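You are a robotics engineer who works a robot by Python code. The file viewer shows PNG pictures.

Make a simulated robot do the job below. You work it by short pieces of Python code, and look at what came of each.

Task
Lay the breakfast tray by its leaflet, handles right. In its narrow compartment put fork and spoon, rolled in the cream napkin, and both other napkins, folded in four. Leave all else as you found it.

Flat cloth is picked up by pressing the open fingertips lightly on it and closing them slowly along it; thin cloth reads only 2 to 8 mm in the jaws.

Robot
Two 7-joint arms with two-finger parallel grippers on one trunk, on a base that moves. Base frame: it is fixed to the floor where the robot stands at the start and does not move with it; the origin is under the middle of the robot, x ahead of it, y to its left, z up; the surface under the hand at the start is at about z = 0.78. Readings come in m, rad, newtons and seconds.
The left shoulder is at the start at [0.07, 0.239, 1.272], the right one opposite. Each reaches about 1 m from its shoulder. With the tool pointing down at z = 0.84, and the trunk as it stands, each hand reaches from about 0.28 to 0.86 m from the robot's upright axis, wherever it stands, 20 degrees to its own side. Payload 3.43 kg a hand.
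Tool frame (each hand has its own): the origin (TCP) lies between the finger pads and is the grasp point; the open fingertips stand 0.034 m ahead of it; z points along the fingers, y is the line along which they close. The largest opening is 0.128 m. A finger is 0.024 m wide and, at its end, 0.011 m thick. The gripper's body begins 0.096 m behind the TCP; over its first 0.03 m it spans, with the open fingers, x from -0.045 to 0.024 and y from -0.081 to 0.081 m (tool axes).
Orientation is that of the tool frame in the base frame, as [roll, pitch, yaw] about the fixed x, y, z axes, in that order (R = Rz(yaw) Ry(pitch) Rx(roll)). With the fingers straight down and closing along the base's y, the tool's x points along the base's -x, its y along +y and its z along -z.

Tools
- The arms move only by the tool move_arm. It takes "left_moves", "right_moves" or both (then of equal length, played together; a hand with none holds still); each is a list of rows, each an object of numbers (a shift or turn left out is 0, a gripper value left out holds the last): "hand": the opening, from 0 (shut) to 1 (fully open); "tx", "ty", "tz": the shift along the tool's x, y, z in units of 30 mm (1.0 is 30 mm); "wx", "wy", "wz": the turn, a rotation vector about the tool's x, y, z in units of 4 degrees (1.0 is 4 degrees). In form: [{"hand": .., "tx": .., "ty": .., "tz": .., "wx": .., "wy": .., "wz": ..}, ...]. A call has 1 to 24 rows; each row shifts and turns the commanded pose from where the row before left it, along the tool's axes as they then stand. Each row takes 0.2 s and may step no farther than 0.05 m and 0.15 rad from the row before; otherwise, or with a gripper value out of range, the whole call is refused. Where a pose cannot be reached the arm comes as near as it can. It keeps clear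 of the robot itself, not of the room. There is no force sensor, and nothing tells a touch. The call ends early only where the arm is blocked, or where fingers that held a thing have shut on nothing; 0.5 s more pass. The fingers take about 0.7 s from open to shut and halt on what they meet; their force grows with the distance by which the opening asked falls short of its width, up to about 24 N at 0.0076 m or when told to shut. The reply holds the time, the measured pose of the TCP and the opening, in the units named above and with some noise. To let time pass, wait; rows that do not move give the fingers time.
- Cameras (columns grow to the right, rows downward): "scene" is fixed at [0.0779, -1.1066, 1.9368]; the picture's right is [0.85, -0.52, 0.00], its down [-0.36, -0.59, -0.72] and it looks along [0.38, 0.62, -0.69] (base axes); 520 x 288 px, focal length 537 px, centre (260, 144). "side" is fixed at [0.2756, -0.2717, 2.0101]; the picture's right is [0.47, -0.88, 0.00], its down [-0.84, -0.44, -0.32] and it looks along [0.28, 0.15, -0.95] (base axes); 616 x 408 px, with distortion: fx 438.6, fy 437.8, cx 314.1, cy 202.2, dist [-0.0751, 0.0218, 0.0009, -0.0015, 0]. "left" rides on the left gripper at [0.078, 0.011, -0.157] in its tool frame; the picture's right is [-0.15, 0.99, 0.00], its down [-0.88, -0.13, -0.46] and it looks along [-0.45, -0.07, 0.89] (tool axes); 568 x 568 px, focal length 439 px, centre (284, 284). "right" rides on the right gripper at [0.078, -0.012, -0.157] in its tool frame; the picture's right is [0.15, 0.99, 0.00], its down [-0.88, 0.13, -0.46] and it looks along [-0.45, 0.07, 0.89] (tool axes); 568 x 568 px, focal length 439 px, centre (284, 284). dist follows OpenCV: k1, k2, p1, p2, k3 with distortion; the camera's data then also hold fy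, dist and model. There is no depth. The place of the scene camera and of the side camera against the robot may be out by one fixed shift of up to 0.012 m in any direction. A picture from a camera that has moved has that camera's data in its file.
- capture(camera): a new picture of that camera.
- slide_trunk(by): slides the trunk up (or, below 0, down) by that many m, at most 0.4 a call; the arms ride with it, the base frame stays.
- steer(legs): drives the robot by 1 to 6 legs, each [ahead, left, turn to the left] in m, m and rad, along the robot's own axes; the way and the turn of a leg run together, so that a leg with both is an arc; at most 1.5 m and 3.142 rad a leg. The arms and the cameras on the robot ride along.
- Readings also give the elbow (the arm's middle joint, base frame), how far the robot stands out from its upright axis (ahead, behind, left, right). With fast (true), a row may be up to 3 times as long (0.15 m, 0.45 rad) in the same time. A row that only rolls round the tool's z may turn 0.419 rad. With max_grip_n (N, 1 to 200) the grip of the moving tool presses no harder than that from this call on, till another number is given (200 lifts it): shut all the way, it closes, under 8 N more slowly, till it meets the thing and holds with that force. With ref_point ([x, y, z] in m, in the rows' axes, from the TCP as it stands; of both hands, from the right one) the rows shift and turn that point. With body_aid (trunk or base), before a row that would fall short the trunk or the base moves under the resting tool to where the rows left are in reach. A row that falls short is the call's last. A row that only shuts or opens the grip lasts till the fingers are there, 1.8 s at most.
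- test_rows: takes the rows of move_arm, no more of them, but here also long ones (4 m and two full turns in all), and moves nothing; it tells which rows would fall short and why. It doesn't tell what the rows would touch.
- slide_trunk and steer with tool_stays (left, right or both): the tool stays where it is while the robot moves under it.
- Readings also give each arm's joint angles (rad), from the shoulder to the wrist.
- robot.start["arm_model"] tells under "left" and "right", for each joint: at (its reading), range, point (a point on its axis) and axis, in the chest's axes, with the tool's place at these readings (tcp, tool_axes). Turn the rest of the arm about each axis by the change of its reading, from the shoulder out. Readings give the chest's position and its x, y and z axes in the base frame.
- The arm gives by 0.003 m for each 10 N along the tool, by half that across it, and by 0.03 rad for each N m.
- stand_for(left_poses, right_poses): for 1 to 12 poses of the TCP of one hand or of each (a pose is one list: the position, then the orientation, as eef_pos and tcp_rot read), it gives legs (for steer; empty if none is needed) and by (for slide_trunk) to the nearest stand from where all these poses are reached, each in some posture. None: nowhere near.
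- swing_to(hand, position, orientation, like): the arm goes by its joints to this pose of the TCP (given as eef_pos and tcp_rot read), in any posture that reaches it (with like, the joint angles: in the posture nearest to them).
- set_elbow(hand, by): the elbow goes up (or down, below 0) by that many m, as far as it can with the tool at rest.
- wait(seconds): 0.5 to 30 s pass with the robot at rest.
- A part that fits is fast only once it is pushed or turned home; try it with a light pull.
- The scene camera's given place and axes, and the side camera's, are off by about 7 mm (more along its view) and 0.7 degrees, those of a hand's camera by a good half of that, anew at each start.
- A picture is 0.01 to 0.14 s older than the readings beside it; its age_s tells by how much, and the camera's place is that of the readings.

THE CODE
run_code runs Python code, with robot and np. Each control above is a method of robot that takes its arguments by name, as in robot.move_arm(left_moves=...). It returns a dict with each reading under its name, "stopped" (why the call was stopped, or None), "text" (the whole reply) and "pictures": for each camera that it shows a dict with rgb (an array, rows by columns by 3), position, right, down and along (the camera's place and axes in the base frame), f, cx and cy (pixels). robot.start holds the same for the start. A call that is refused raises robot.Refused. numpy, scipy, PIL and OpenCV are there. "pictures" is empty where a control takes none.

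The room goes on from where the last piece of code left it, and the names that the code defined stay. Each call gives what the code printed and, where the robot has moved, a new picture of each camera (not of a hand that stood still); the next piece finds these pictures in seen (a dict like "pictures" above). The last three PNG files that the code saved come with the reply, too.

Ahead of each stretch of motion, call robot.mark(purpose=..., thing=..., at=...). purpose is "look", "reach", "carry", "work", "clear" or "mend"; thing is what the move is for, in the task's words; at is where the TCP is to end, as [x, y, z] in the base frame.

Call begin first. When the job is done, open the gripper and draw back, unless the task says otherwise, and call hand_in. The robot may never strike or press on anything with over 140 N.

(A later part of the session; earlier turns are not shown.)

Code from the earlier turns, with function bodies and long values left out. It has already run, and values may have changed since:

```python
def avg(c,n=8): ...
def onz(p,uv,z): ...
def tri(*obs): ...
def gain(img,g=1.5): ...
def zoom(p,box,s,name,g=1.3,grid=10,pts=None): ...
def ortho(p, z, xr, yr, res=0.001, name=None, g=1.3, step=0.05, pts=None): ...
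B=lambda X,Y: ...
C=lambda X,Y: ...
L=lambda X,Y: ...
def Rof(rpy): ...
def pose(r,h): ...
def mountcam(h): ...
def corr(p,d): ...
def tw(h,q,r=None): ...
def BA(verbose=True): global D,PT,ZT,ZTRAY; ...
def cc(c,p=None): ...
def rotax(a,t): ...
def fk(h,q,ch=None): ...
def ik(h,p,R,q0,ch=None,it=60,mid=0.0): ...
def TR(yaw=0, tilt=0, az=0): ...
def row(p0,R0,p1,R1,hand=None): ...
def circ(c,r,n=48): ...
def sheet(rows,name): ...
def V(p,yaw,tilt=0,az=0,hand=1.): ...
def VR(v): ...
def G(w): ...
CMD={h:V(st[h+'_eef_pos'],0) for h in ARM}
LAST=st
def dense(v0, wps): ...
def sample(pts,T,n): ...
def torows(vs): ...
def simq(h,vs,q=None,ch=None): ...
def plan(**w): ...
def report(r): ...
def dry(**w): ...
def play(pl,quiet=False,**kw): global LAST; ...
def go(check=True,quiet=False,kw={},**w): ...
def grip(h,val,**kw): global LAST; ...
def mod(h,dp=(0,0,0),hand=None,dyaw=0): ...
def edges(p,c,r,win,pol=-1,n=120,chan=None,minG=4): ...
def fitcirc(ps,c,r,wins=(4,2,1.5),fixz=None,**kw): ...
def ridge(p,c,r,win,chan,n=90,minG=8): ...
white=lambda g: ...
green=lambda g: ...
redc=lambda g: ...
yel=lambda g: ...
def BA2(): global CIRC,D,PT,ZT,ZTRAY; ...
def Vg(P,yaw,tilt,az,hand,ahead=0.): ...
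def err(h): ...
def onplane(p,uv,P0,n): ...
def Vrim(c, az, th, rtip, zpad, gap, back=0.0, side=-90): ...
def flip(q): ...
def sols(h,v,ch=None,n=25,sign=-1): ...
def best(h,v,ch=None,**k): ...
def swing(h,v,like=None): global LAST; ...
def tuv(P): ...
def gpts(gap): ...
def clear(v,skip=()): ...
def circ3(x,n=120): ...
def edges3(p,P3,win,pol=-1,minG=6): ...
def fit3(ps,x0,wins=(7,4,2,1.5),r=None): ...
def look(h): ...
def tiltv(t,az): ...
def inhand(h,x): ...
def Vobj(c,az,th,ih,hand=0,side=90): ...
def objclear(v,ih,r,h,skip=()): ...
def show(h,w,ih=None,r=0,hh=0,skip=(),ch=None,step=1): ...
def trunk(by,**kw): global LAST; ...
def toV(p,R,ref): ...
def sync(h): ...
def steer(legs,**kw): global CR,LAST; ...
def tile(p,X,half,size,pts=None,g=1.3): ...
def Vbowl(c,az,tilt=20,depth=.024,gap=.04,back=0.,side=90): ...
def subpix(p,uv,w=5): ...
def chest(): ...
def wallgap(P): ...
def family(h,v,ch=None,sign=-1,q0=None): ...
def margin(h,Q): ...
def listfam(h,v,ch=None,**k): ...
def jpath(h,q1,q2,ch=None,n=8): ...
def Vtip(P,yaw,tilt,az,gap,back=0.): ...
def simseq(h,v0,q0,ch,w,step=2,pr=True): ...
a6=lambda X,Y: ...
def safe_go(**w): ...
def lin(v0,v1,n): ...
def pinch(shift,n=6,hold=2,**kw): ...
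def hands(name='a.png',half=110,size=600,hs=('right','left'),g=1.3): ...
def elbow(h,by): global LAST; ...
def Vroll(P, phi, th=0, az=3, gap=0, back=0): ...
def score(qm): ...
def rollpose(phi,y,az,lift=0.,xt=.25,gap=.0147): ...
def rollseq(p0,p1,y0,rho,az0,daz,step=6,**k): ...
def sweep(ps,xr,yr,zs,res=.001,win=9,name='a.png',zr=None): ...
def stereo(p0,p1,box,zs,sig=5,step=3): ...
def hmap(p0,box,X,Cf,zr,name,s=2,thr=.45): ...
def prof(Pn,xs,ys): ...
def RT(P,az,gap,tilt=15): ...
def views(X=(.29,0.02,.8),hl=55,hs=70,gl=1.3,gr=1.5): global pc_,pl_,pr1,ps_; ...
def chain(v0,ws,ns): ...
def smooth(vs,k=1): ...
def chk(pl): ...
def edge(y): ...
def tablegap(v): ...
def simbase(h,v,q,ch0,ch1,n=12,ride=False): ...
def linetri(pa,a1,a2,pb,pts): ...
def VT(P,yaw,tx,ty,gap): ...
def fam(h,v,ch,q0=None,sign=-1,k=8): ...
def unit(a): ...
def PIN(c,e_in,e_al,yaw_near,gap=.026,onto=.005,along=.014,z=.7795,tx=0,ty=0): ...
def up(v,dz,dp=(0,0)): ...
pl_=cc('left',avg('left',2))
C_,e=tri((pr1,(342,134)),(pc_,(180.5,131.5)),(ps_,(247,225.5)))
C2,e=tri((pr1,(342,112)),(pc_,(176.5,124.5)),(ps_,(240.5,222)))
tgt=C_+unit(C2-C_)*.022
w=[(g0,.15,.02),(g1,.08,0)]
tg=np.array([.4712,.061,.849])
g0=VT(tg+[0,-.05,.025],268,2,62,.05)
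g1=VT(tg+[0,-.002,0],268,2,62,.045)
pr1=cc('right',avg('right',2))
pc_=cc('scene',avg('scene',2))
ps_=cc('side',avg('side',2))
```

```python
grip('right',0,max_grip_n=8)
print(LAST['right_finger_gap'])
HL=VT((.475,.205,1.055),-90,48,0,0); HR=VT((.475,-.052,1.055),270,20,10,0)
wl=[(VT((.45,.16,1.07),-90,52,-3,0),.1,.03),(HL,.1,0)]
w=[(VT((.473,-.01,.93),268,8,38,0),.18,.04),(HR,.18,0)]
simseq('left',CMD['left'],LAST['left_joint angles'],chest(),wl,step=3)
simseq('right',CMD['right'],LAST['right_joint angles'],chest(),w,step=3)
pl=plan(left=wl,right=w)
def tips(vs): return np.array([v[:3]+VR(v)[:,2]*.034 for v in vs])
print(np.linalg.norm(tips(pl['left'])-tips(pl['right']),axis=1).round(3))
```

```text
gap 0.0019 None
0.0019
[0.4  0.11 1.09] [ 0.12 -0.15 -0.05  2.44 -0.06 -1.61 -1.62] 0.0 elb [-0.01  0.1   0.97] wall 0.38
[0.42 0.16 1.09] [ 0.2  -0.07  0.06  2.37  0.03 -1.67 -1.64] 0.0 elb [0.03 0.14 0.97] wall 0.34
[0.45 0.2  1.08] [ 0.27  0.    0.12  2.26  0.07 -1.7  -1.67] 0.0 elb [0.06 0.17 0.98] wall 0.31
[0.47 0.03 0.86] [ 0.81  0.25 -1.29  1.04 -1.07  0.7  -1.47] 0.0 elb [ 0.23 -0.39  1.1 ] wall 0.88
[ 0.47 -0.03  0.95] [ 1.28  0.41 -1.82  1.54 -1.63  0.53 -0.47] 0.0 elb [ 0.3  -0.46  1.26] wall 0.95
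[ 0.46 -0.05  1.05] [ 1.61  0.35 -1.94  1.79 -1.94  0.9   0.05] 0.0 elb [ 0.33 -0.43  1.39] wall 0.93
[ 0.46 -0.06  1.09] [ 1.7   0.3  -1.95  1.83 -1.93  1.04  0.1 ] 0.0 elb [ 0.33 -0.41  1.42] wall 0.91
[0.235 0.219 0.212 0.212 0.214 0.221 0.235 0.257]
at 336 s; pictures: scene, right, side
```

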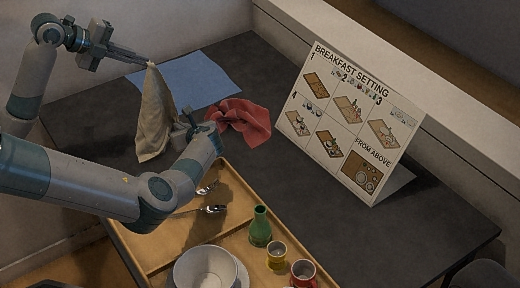

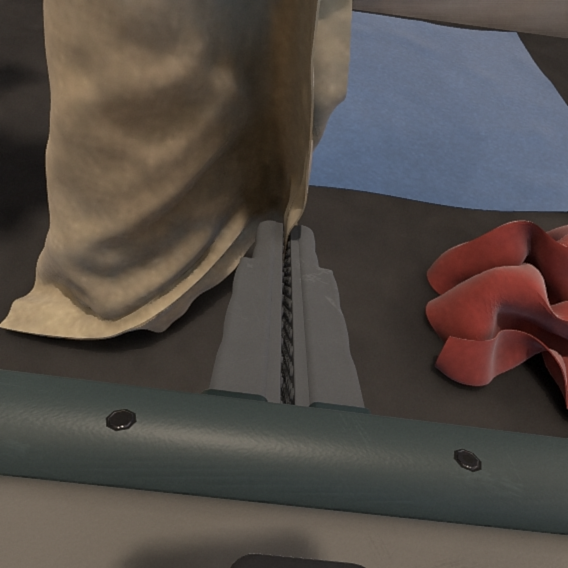

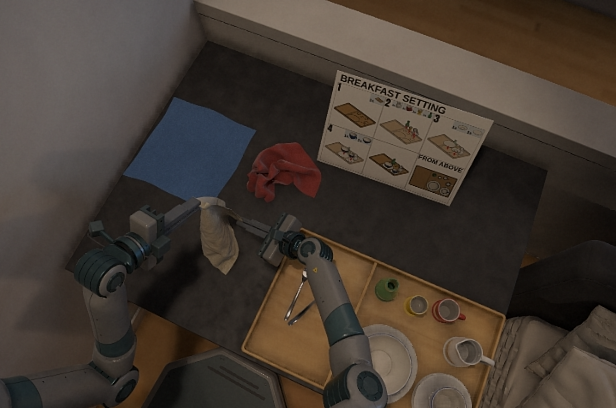

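```python
robot.mark(purpose='work',thing='cream napkin',at=[.46,-.05,1.085])
HL=VT((.475,.200,1.055),-90,48,0,0); HR=VT((.475,-.045,1.055),270,20,10,0)
wl=[(VT((.45,.16,1.07),-90,52,-3,0),.1,.03),(HL,.1,0)]
w=[(VT((.473,-.005,.93),268,8,38,0),.15,.04),(HR,.15,0)]
safe_go(left=wl,right=w)
views((.47,.08,.93),hl=80,hs=100)
```

```text
ik 0.0001 wall 0.312
left [0.4501 0.2023 1.0767] err mm [ 0.4  2.3 -1.1] deg [-0.3  0.   0. ] gap 0.0021 q [ 0.27 -0.    0.12  2.27  0.07 -1.7  -1.66] elb [0.055, 0.168, 0.978]
right [ 0.4646 -0.0481  1.0863] err mm [ 1.2  2.7 -0.1] deg [ 0.  -0.  -0.1] gap 0.0019 q [ 1.66  0.29 -1.9   1.82 -1.95  1.09  0.1 ] elb [0.33, -0.407, 1.411]
t 338.2 chest [-0.1543, -0.0751, 1.3822] stopped None
at 339 s; pictures: scene, right, left, side, a.png
```

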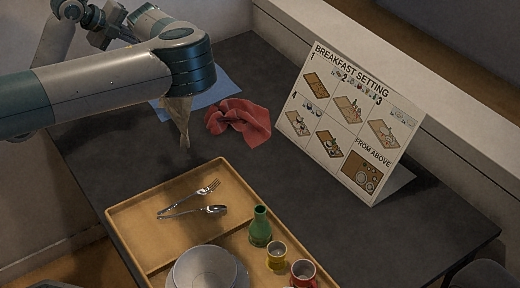

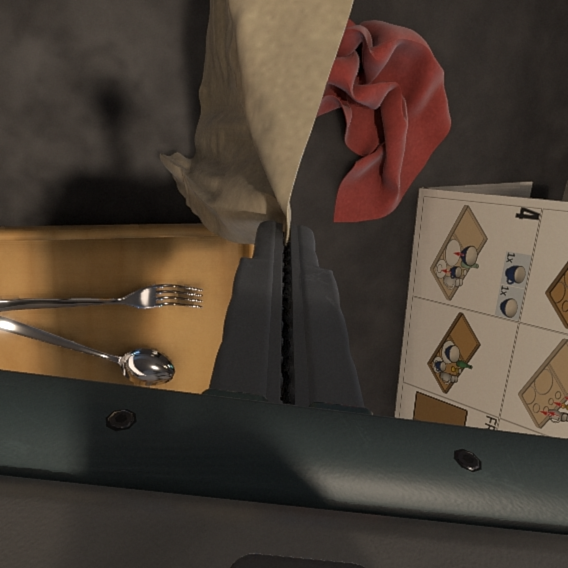

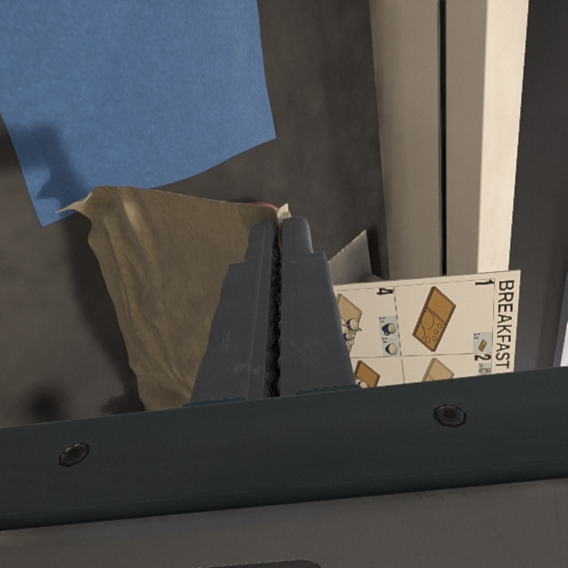

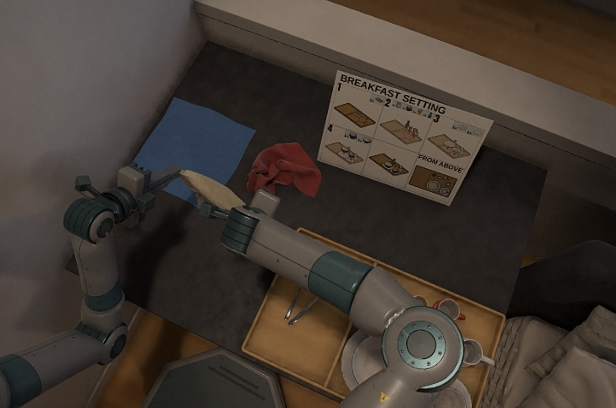

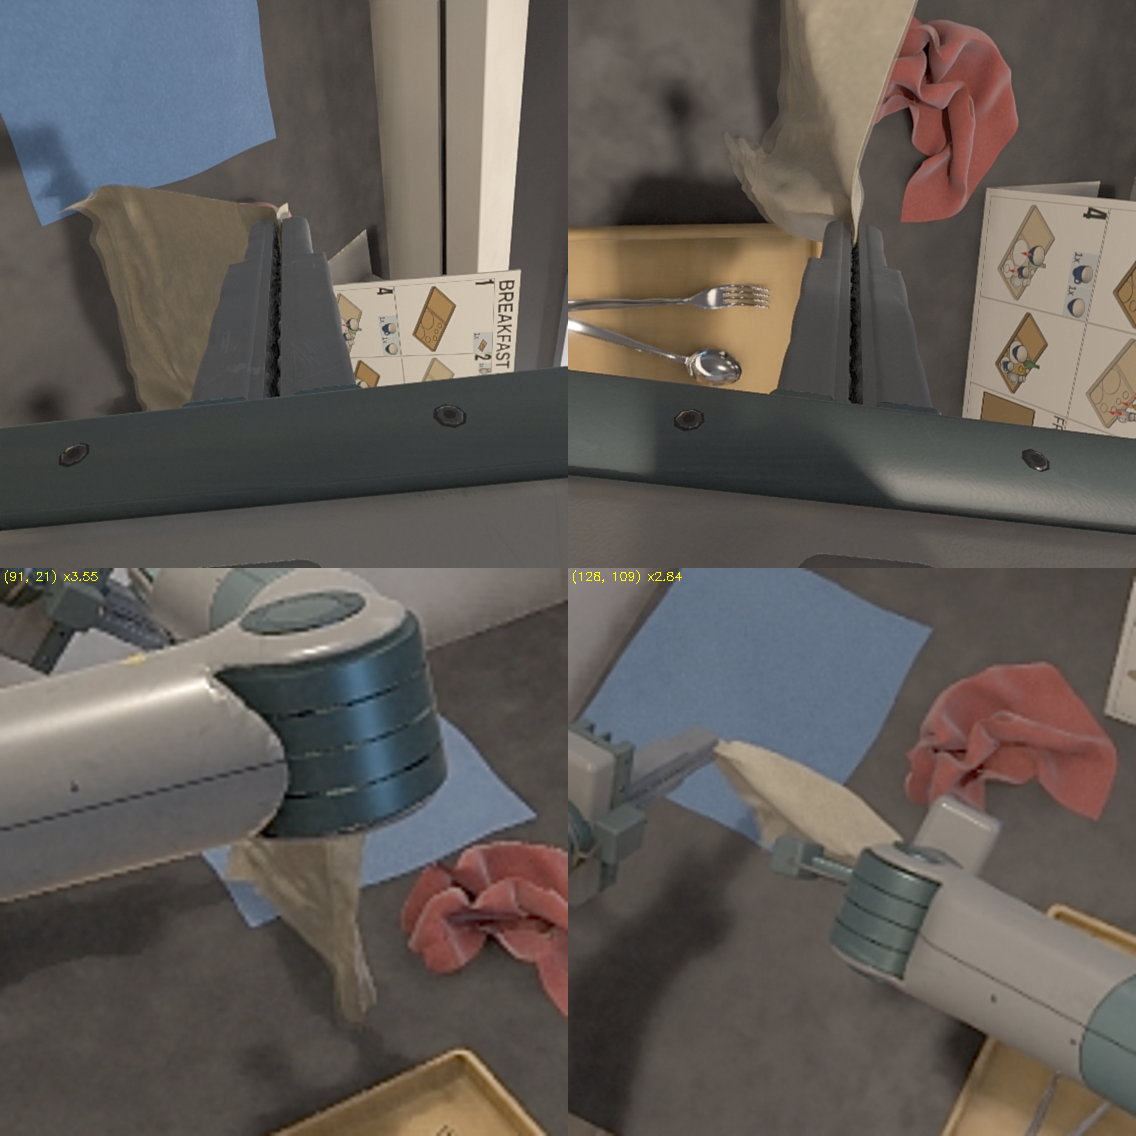

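```python
views((.47,.08,.93),hl=80,hs=100)
zoom(pr1,(130,0,380,260),4,'b.png',grid=20,g=1.8)
zoom(pl_,(40,160,320,420),4,'c.png',grid=20,g=1.8)
```

```text
at 342 s; pictures: a.png, b.png, c.png
```

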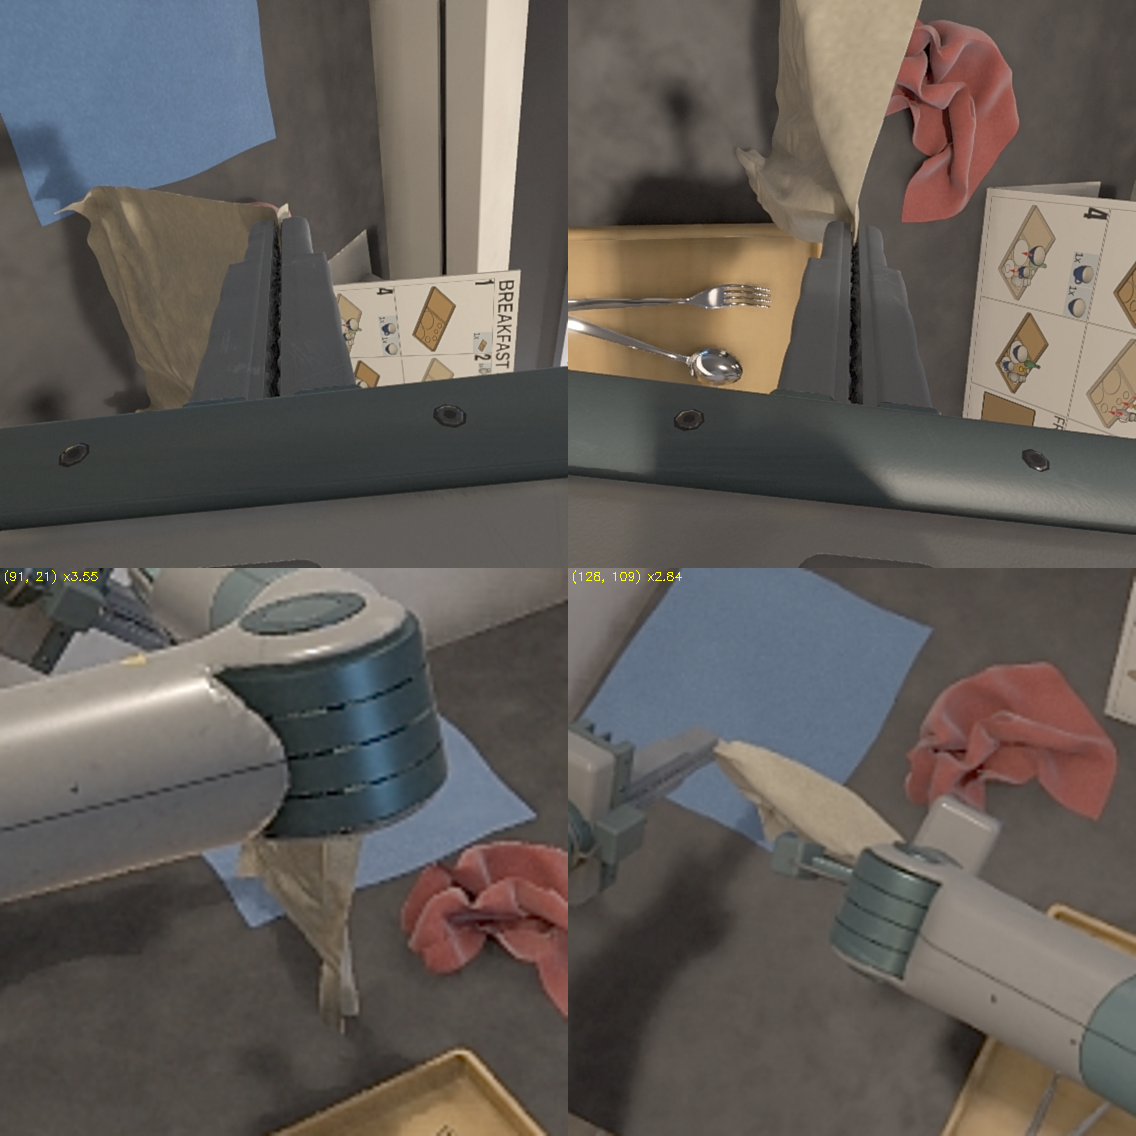

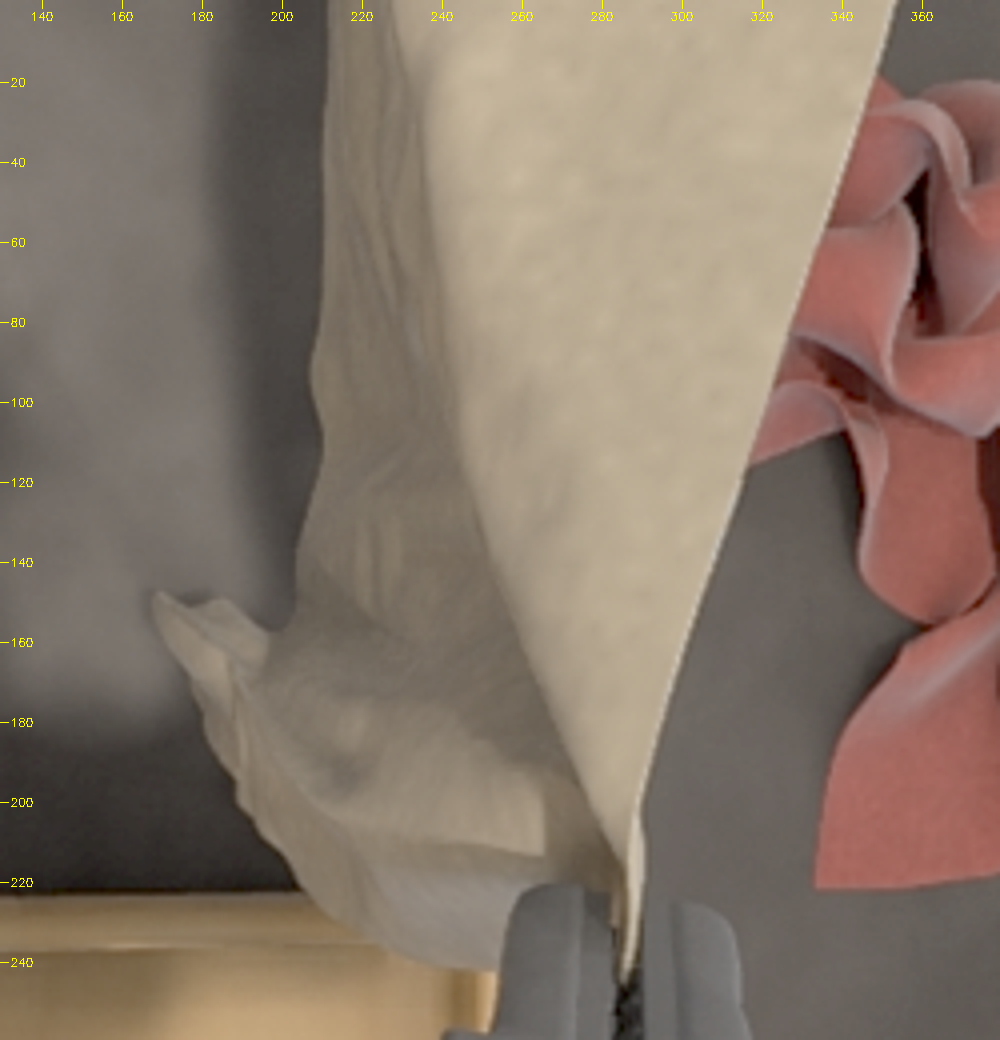

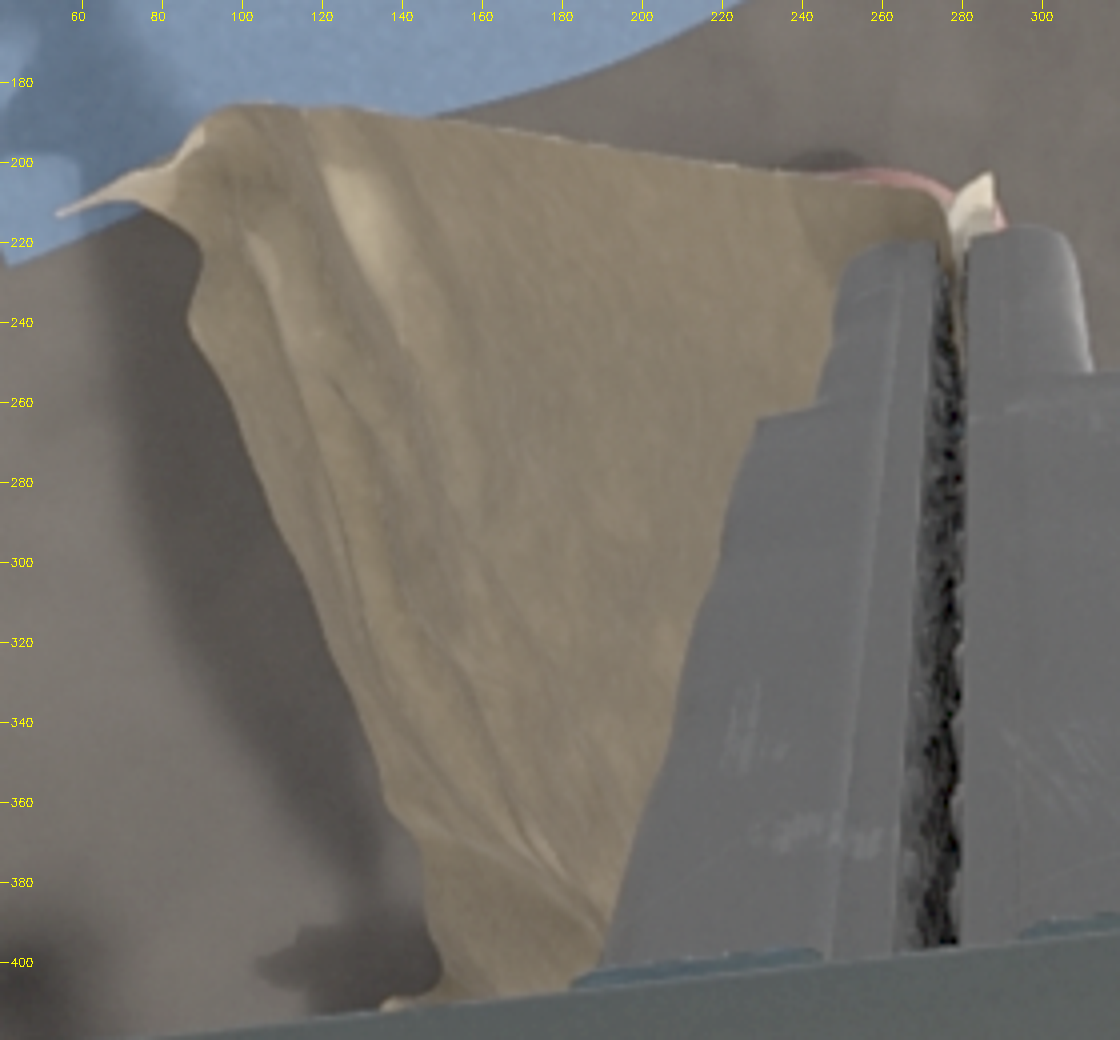

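```python
def pair(x,z,yl,yr,tl,tr,gap=0,tyl=0,tyr=0): return VT((x,yl,z),-90,tl,tyl,gap),VT((x,yr,z),270,tr,tyr,gap)
yl,yr=.208,-.052
P1=pair(.515,1.05,yl,yr,48,24,tyr=6); P2=pair(.47,1.0,yl,yr,46,25,tyr=5); P3=pair(.28,.835,yl,yr,38,28,tyr=5); P4=pair(.20,.792,yl,yr,36,30,tyr=5)
wl=[(P1[0],.1,.01),(P2[0],.14,.03),(P3[0],.16,.04),(P4[0],.1,0)]; w=[(P1[1],.1,.01),(P2[1],.14,.03),(P3[1],.16,.04),(P4[1],.1,0)]
pl=plan(left=wl,right=w)
print((tips(pl['left'])-tips(pl['right'])).round(3)[::2])
print(chk(pl))
```

```text
[[0.    0.245 0.   ]
 [0.002 0.26  0.004]
 [0.003 0.26  0.003]
 [0.003 0.26  0.002]
 [0.002 0.26  0.002]
 [0.002 0.26  0.002]
 [0.001 0.26  0.001]
 [0.001 0.26  0.   ]
 [0.    0.26  0.   ]]
every row is in reach
left ik 0.0001 q [-0.57 -0.05  0.17  2.25  0.16 -1.07 -1.76] dq 0.07 wall 0.305 step 0.031 0.017 ('wall', 191.5, 'zf', 0.7875, 'zb', 0.8596) zb 0.8596
right ik 0.0 q [ 1.07  0.03 -2.34  2.06 -2.84  1.59  0.89] dq 0.08 wall 0.795 step 0.031 0.052 ('rim3', 31.8, 'zf', 0.8058, 'zb', 0.8883) zb 0.8684
True
at 342 s; pictures: scene, side
```

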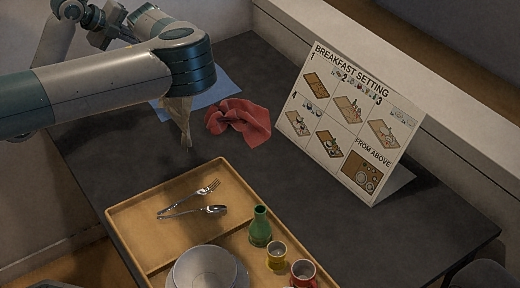

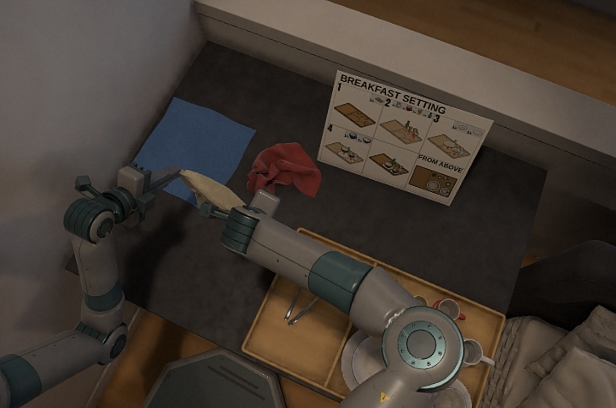

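```python
robot.mark(purpose='carry',thing='cream napkin',at=[.185,.08,.82])
P3=pair(.28,.835,yl,yr,38,24,tyr=8); P4=pair(.20,.791,yl,yr,36,23,tyr=9)
wl=[(P1[0],.1,.01),(P2[0],.14,.03),(P3[0],.16,.04),(P4[0],.1,0)]; w=[(P1[1],.1,.01),(P2[1],.14,.03),(P3[1],.16,.04),(P4[1],.1,0)]
pl=plan(left=wl,right=w); assert chk(pl); play(pl)
views((.32,.08,.8),hl=70,hs=90)
a=ortho(ps_,0.781,(0.10,0.54),(-0.14,0.30),0.0005,'b.png',g=1.8)
```

```text
every row is in reach
left ik 0.0001 q [-0.57 -0.05  0.17  2.25  0.16 -1.06 -1.76] dq 0.07 wall 0.305 step 0.031 0.017 ('wall', 191.5, 'zf', 0.7865, 'zb', 0.8586) zb 0.8586
right ik 0.0 q [ 1.06  0.15 -2.25  2.09 -2.83  1.43  0.77] dq 0.07 wall 0.845 step 0.031 0.052 ('rim3', 30.6, 'zf', 0.787, 'zb', 0.8774) zb 0.8774
left [0.18   0.2096 0.8182] err mm [-0.   1.6 -0.3] deg [-0.1 -0.1 -0.2] gap 0.0021 q [-0.57 -0.04  0.18  2.25  0.18 -1.06 -1.76] elb [-0.294, 0.152, 1.004]
right [ 0.187  -0.0544  0.8226] err mm [0.2 2.8 0.7] deg [-0.2  0.1 -0.1] gap 0.0019 q [ 1.06  0.14 -2.24  2.08 -2.82  1.44  0.77] elb [0.275, -0.35, 1.156]
t 346.2 chest [-0.1573, -0.0752, 1.3822] stopped None
at 346 s; pictures: scene, right, left, side, a.png, b.png
```

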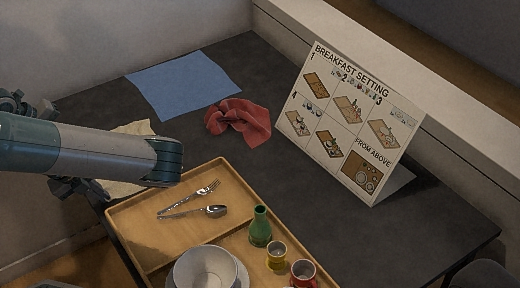

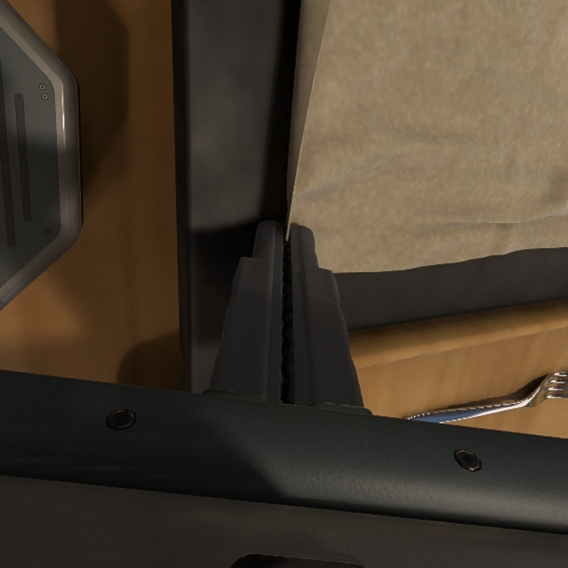

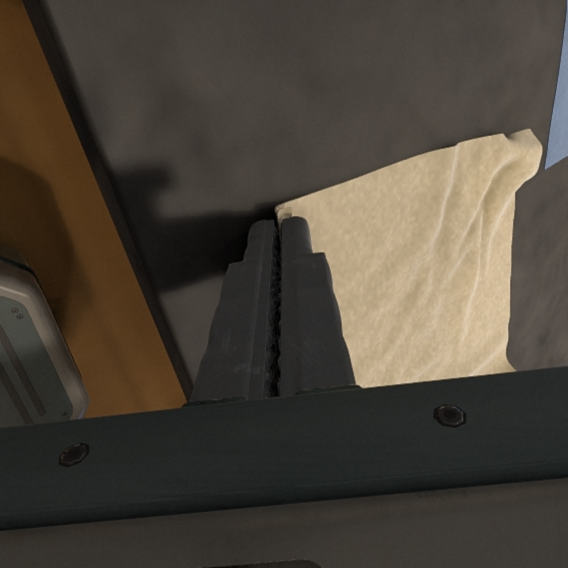

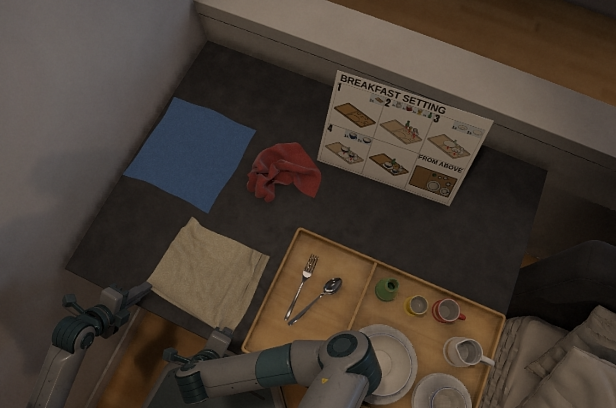

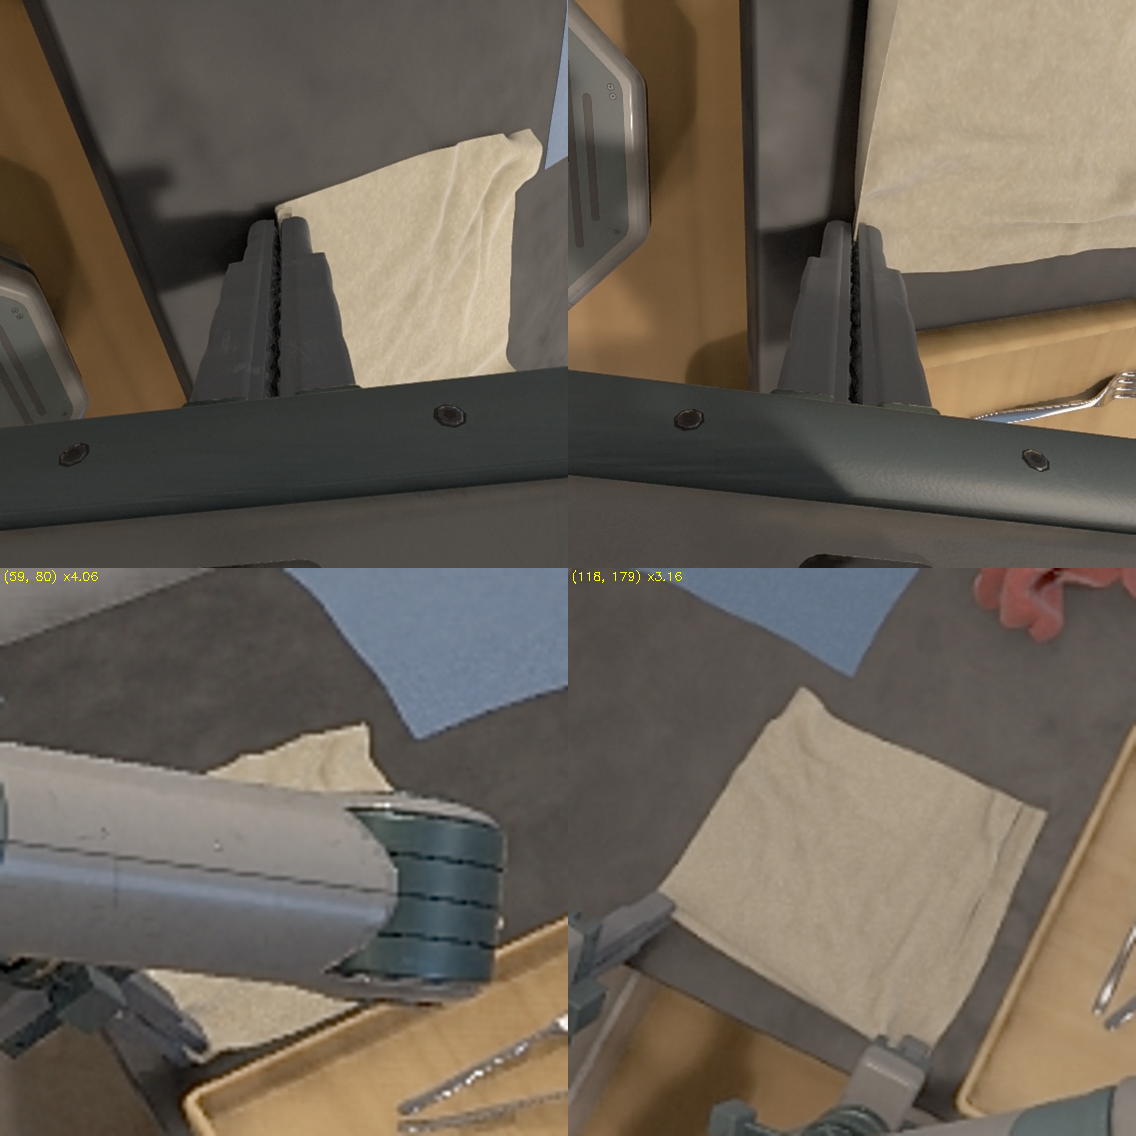

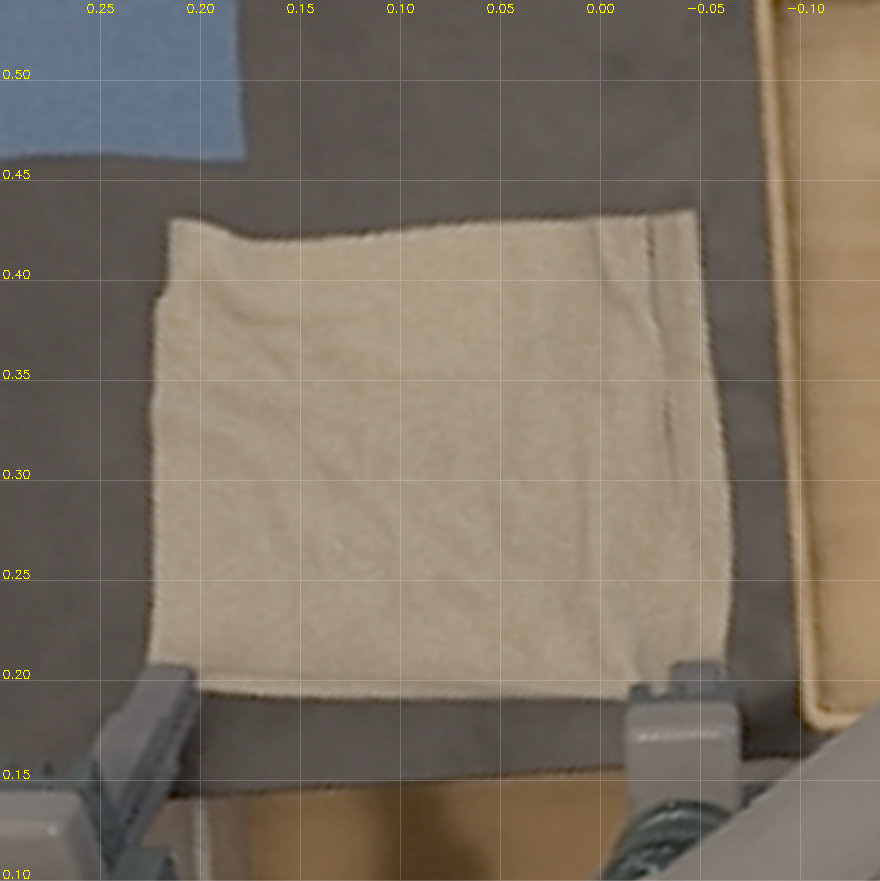

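```python
robot.mark(purpose='clear',thing='cream napkin',at=[.36,-.2,.9])
O1=pair(.192,.792,yl,yr,34,21,gap=.022,tyr=9); O2=pair(.175,.835,yl+.005,yr-.003,32,18,gap=.03,tyr=9)
Lpark=VT((.33,.29,.87),-90,15,-25,.026)
# spoon and fork from the side camera
for nm,uvs in [('spoon',[(291,322),(339,280)]),('fork',[(286,318),(314,256)])]: print(nm,[onz(ps_,u,.79).round(3) for u in uvs])
Rsp=VT((.385,-.215,.87),165,0,8,.035)
wl=[(O1[0],.05,0),(O2[0],.12,.02),(Lpark,.18,0)]; w=[(O1[1],.05,0),(O2[1],.12,.02),(VT((.28,-.13,.89),215,5,8,.035),.2,.04),(Rsp,.2,0)]
safe_go(left=wl,right=w,kw=dict(max_grip_n=200))
views((.32,.08,.8),hl=70,hs=90)
a=ortho(ps_,0.781,(0.10,0.54),(-0.14,0.30),0.0005,'b.png',g=1.8)
a=ortho(pr1,0.792,(0.25,0.52),(-0.32,-0.12),0.0003,'c.png',g=1.4,step=.02)
```

```text
spoon [array([ 0.303, -0.19 ,  0.79 ]), array([ 0.465, -0.253,  0.79 ])]
fork [array([ 0.306, -0.173,  0.79 ]), array([ 0.493, -0.16 ,  0.79 ])]
ik 0.0001 wall 0.164
left [0.3219 0.3046 0.898 ] err mm [ 0.4  0.4 -1.7] deg [ 0.1 -0.1 -0.2] gap 0.0267 q [ 0.01  0.44  0.27  1.89  0.92 -1.73 -1.55] elb [-0.058, 0.353, 0.999]
right [ 0.3857 -0.2169  0.9038] err mm [0.7 2.8 0.1] deg [-0.  -0.1  0.1] gap 0.0357 q [ 1.12  0.64 -1.61  1.79 -1.95  1.23  1.45] elb [0.238, -0.544, 1.224]
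t 351.1 chest [-0.1553, -0.0751, 1.3824] stopped None
at 351 s; pictures: scene, right, left, side, a.png, b.png, c.png
```

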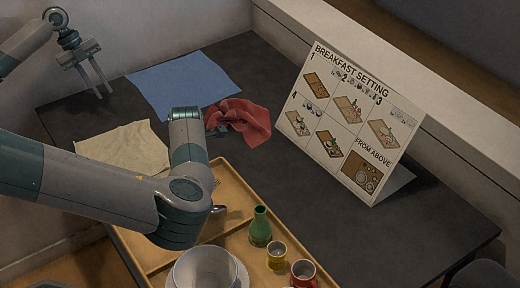

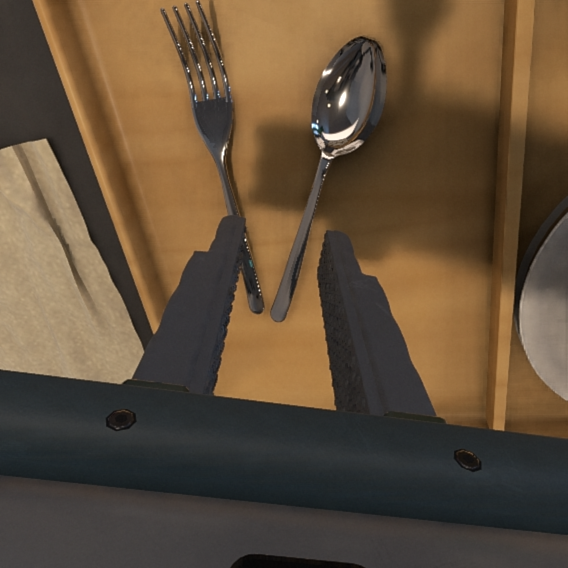

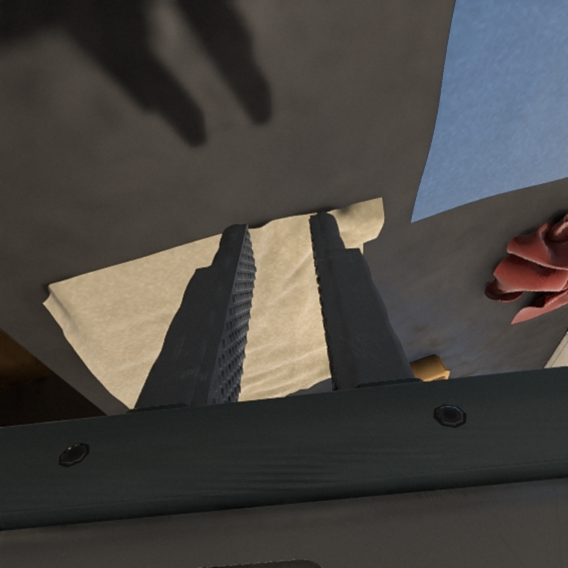

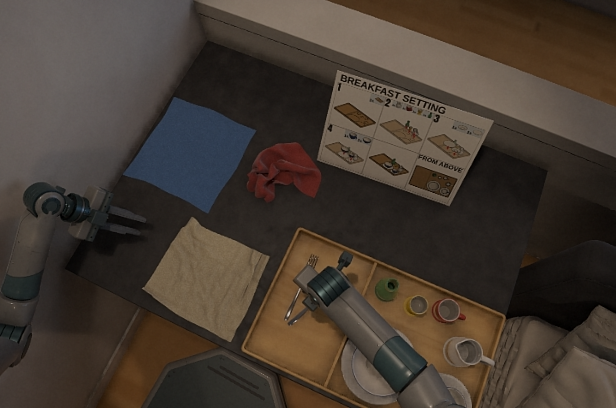

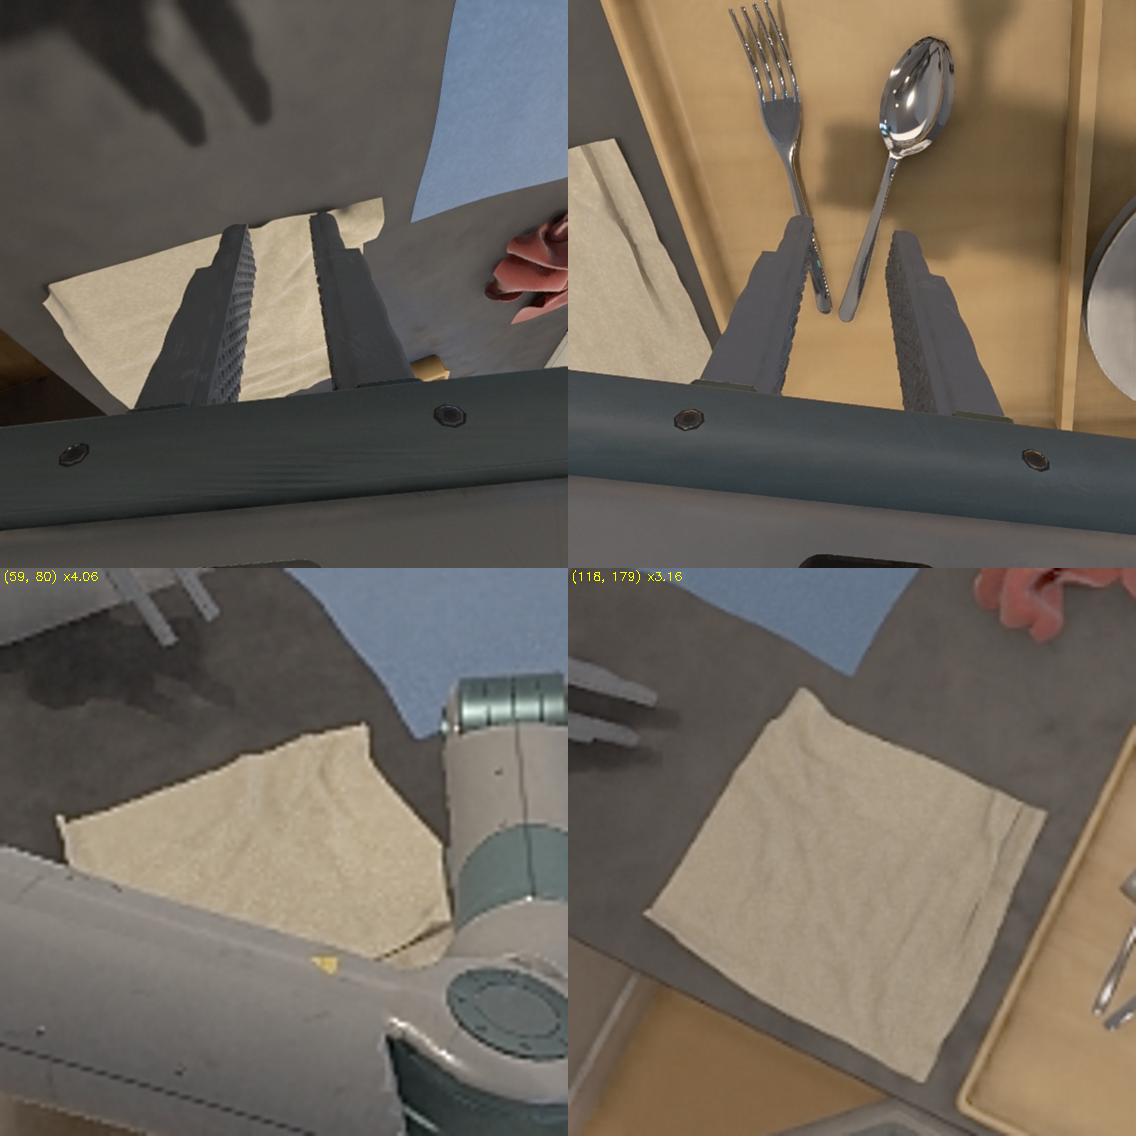

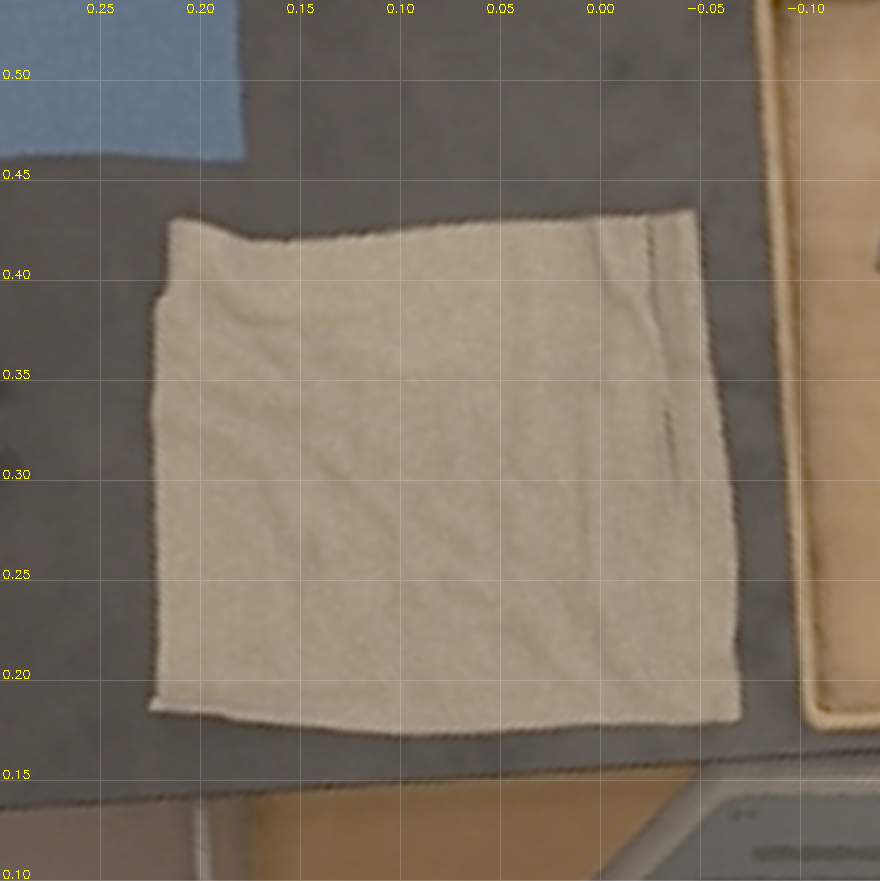

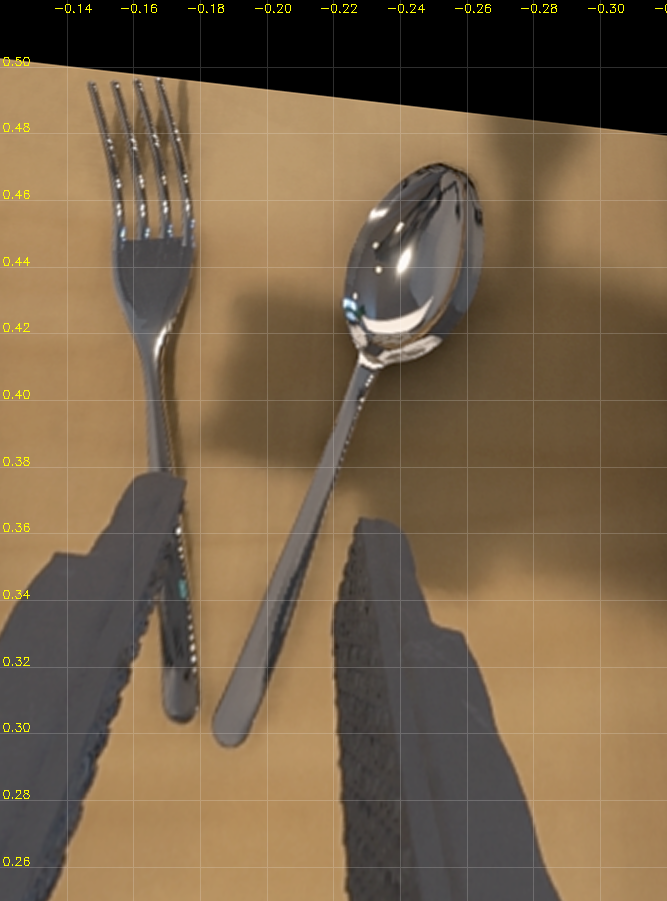

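```python
s_end=onz(pr1,(277,319),.787); s_neck=onz(pr1,(322,170),.798); s_tip=onz(pr1,(366,38),.796); print(s_end,s_neck,s_tip)
d=unit((s_neck-s_end)[:2]); azs=np.degrees(np.arctan2(d[1],d[0])); Pg=s_end[:2]+d*.097; print(azs,Pg)
off=np.array([.0007,.0024])
robot.mark(purpose='reach',thing='spoon',at=[*Pg,.822])
g=VT((*(Pg-off),.788),180+azs,0,0,.026)
go(right=[(up(g,.025),.12,.01),(g,.06,0)])
pb=cc('right',avg('right',1))
if abs(err('right')[2])<.0015: grip('right',0,max_grip_n=6)
pc=cc('right',avg('right',1))
sheet([[gain(pb['rgb'],1.3),gain(pc['rgb'],1.3)]],'a.png')
```

```text
[ 0.29497321 -0.18707369  0.787     ] [ 0.4046195 -0.2279527  0.798    ] [ 0.46994044 -0.25457878  0.796     ]
-20.446773725867477 [ 0.38586193 -0.22095939]
left [0.3222 0.305  0.8983] err mm [ 0.7  0.8 -1.4] deg [-0.  -0.1 -0.2] gap 0.0267 q [ 0.01  0.44  0.27  1.89  0.92 -1.73 -1.55] elb [-0.057, 0.354, 0.998]
right [ 0.3857 -0.2209  0.8222] err mm [0.5 2.5 0.2] deg [-0.3  0.   0. ] gap 0.0258 q [ 1.04  0.53 -1.68  1.62 -2.07  1.24  1.56] elb [0.244, -0.502, 1.185]
t 352.8 chest [-0.1553, -0.0749, 1.3821] stopped None
gap 0.0063 None
at 354 s; pictures: scene, right, side, a.png
```

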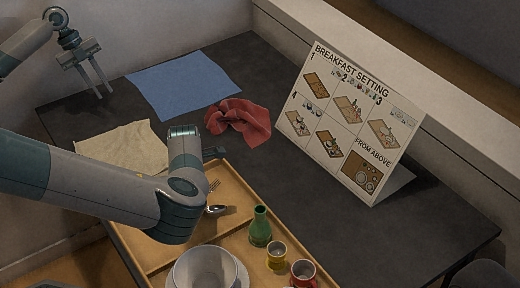

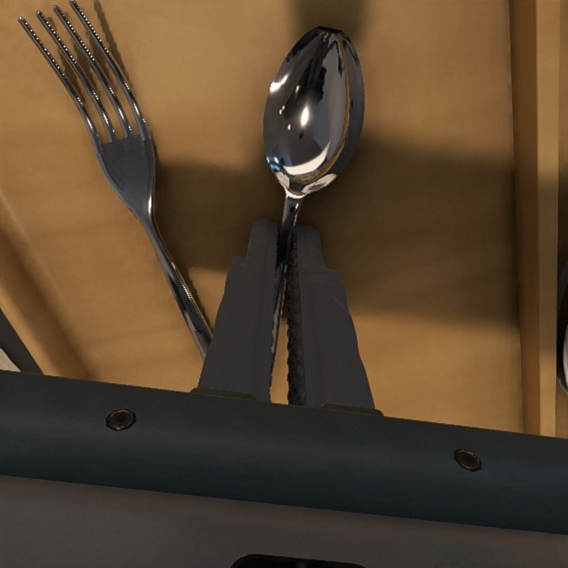

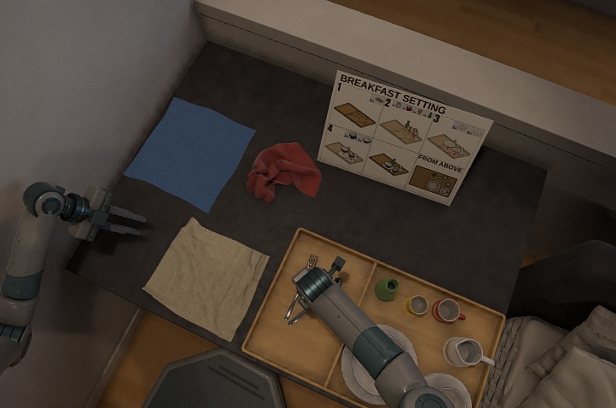

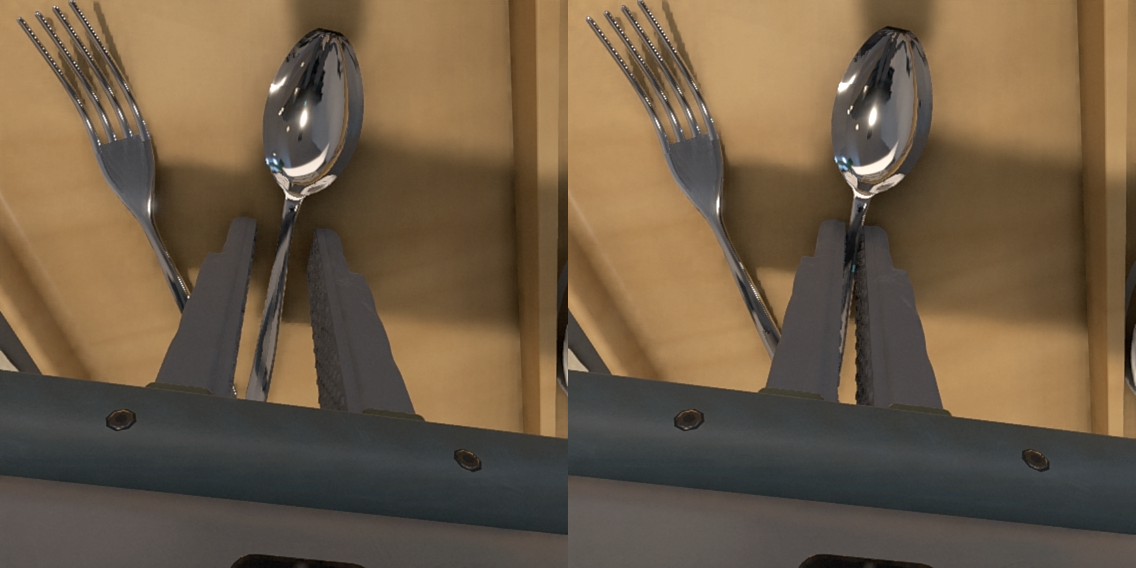

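```python
robot.mark(purpose='carry',thing='spoon',at=[.342,.08,.819])
Ps=np.array([.342,.080]); g2=VT((*(Ps-off),.7848),271,0,0,0)
w=[(up(CMD['right'],.06),.12,.03),(up(g2,.05),.2,.025),(g2,.07,0)]
go(right=w)
pb=cc('right',avg('right',1))
o=g2.copy(); o[6]=G(.022)
robot.mark(purpose='reach',thing='fork',at=[.40,-.168,.86])
fk_pre=VT((.40,-.170,.835),184.7,0,0,.026)
go(right=[(o,.04,0),(up(o,.07),.15,.035),(fk_pre,.22,0)])
views((.34,.08,.8),hl=50,hs=60)
a=ortho(pr1,0.795,(0.27,0.52),(-0.22,-0.12),0.0003,'c.png',g=1.4,step=.02)
a=ortho(ps_,0.788,(0.15,0.46),(-0.10,0.26),0.0005,'b.png',g=1.8)
```

```text
left [0.3223 0.3054 0.898 ] err mm [ 0.8  1.2 -1.7] deg [-0.  -0.1 -0.2] gap 0.0267 q [ 0.01  0.44  0.27  1.89  0.92 -1.73 -1.55] elb [-0.057, 0.353, 0.999]
right [0.3423 0.0799 0.8184] err mm [ 1.   2.3 -0.4] deg [-0.1  0.2 -0.2] gap 0.0063 q [ 1.13 -0.13 -1.9   1.22 -1.92  1.19 -0.09] elb [0.286, -0.227, 1.193]
t 359.2 chest [-0.1552, -0.073, 1.3829] stopped None
left [0.3222 0.3053 0.898 ] err mm [ 0.7  1.1 -1.7] deg [-0.  -0.1 -0.2] gap 0.0267 q [ 0.01  0.44  0.27  1.89  0.92 -1.73 -1.55] elb [-0.057, 0.353, 0.999]
right [ 0.4012 -0.1683  0.869 ] err mm [1.2 1.7 0. ] deg [0.1 0.  0.3] gap 0.0246 q [ 1.16  0.44 -1.72  1.62 -1.98  1.27  1.19] elb [0.278, -0.466, 1.217]
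t 362.9 chest [-0.1551, -0.0744, 1.3826] stopped None
at 363 s; pictures: scene, right, side, a.png, c.png, b.png
```

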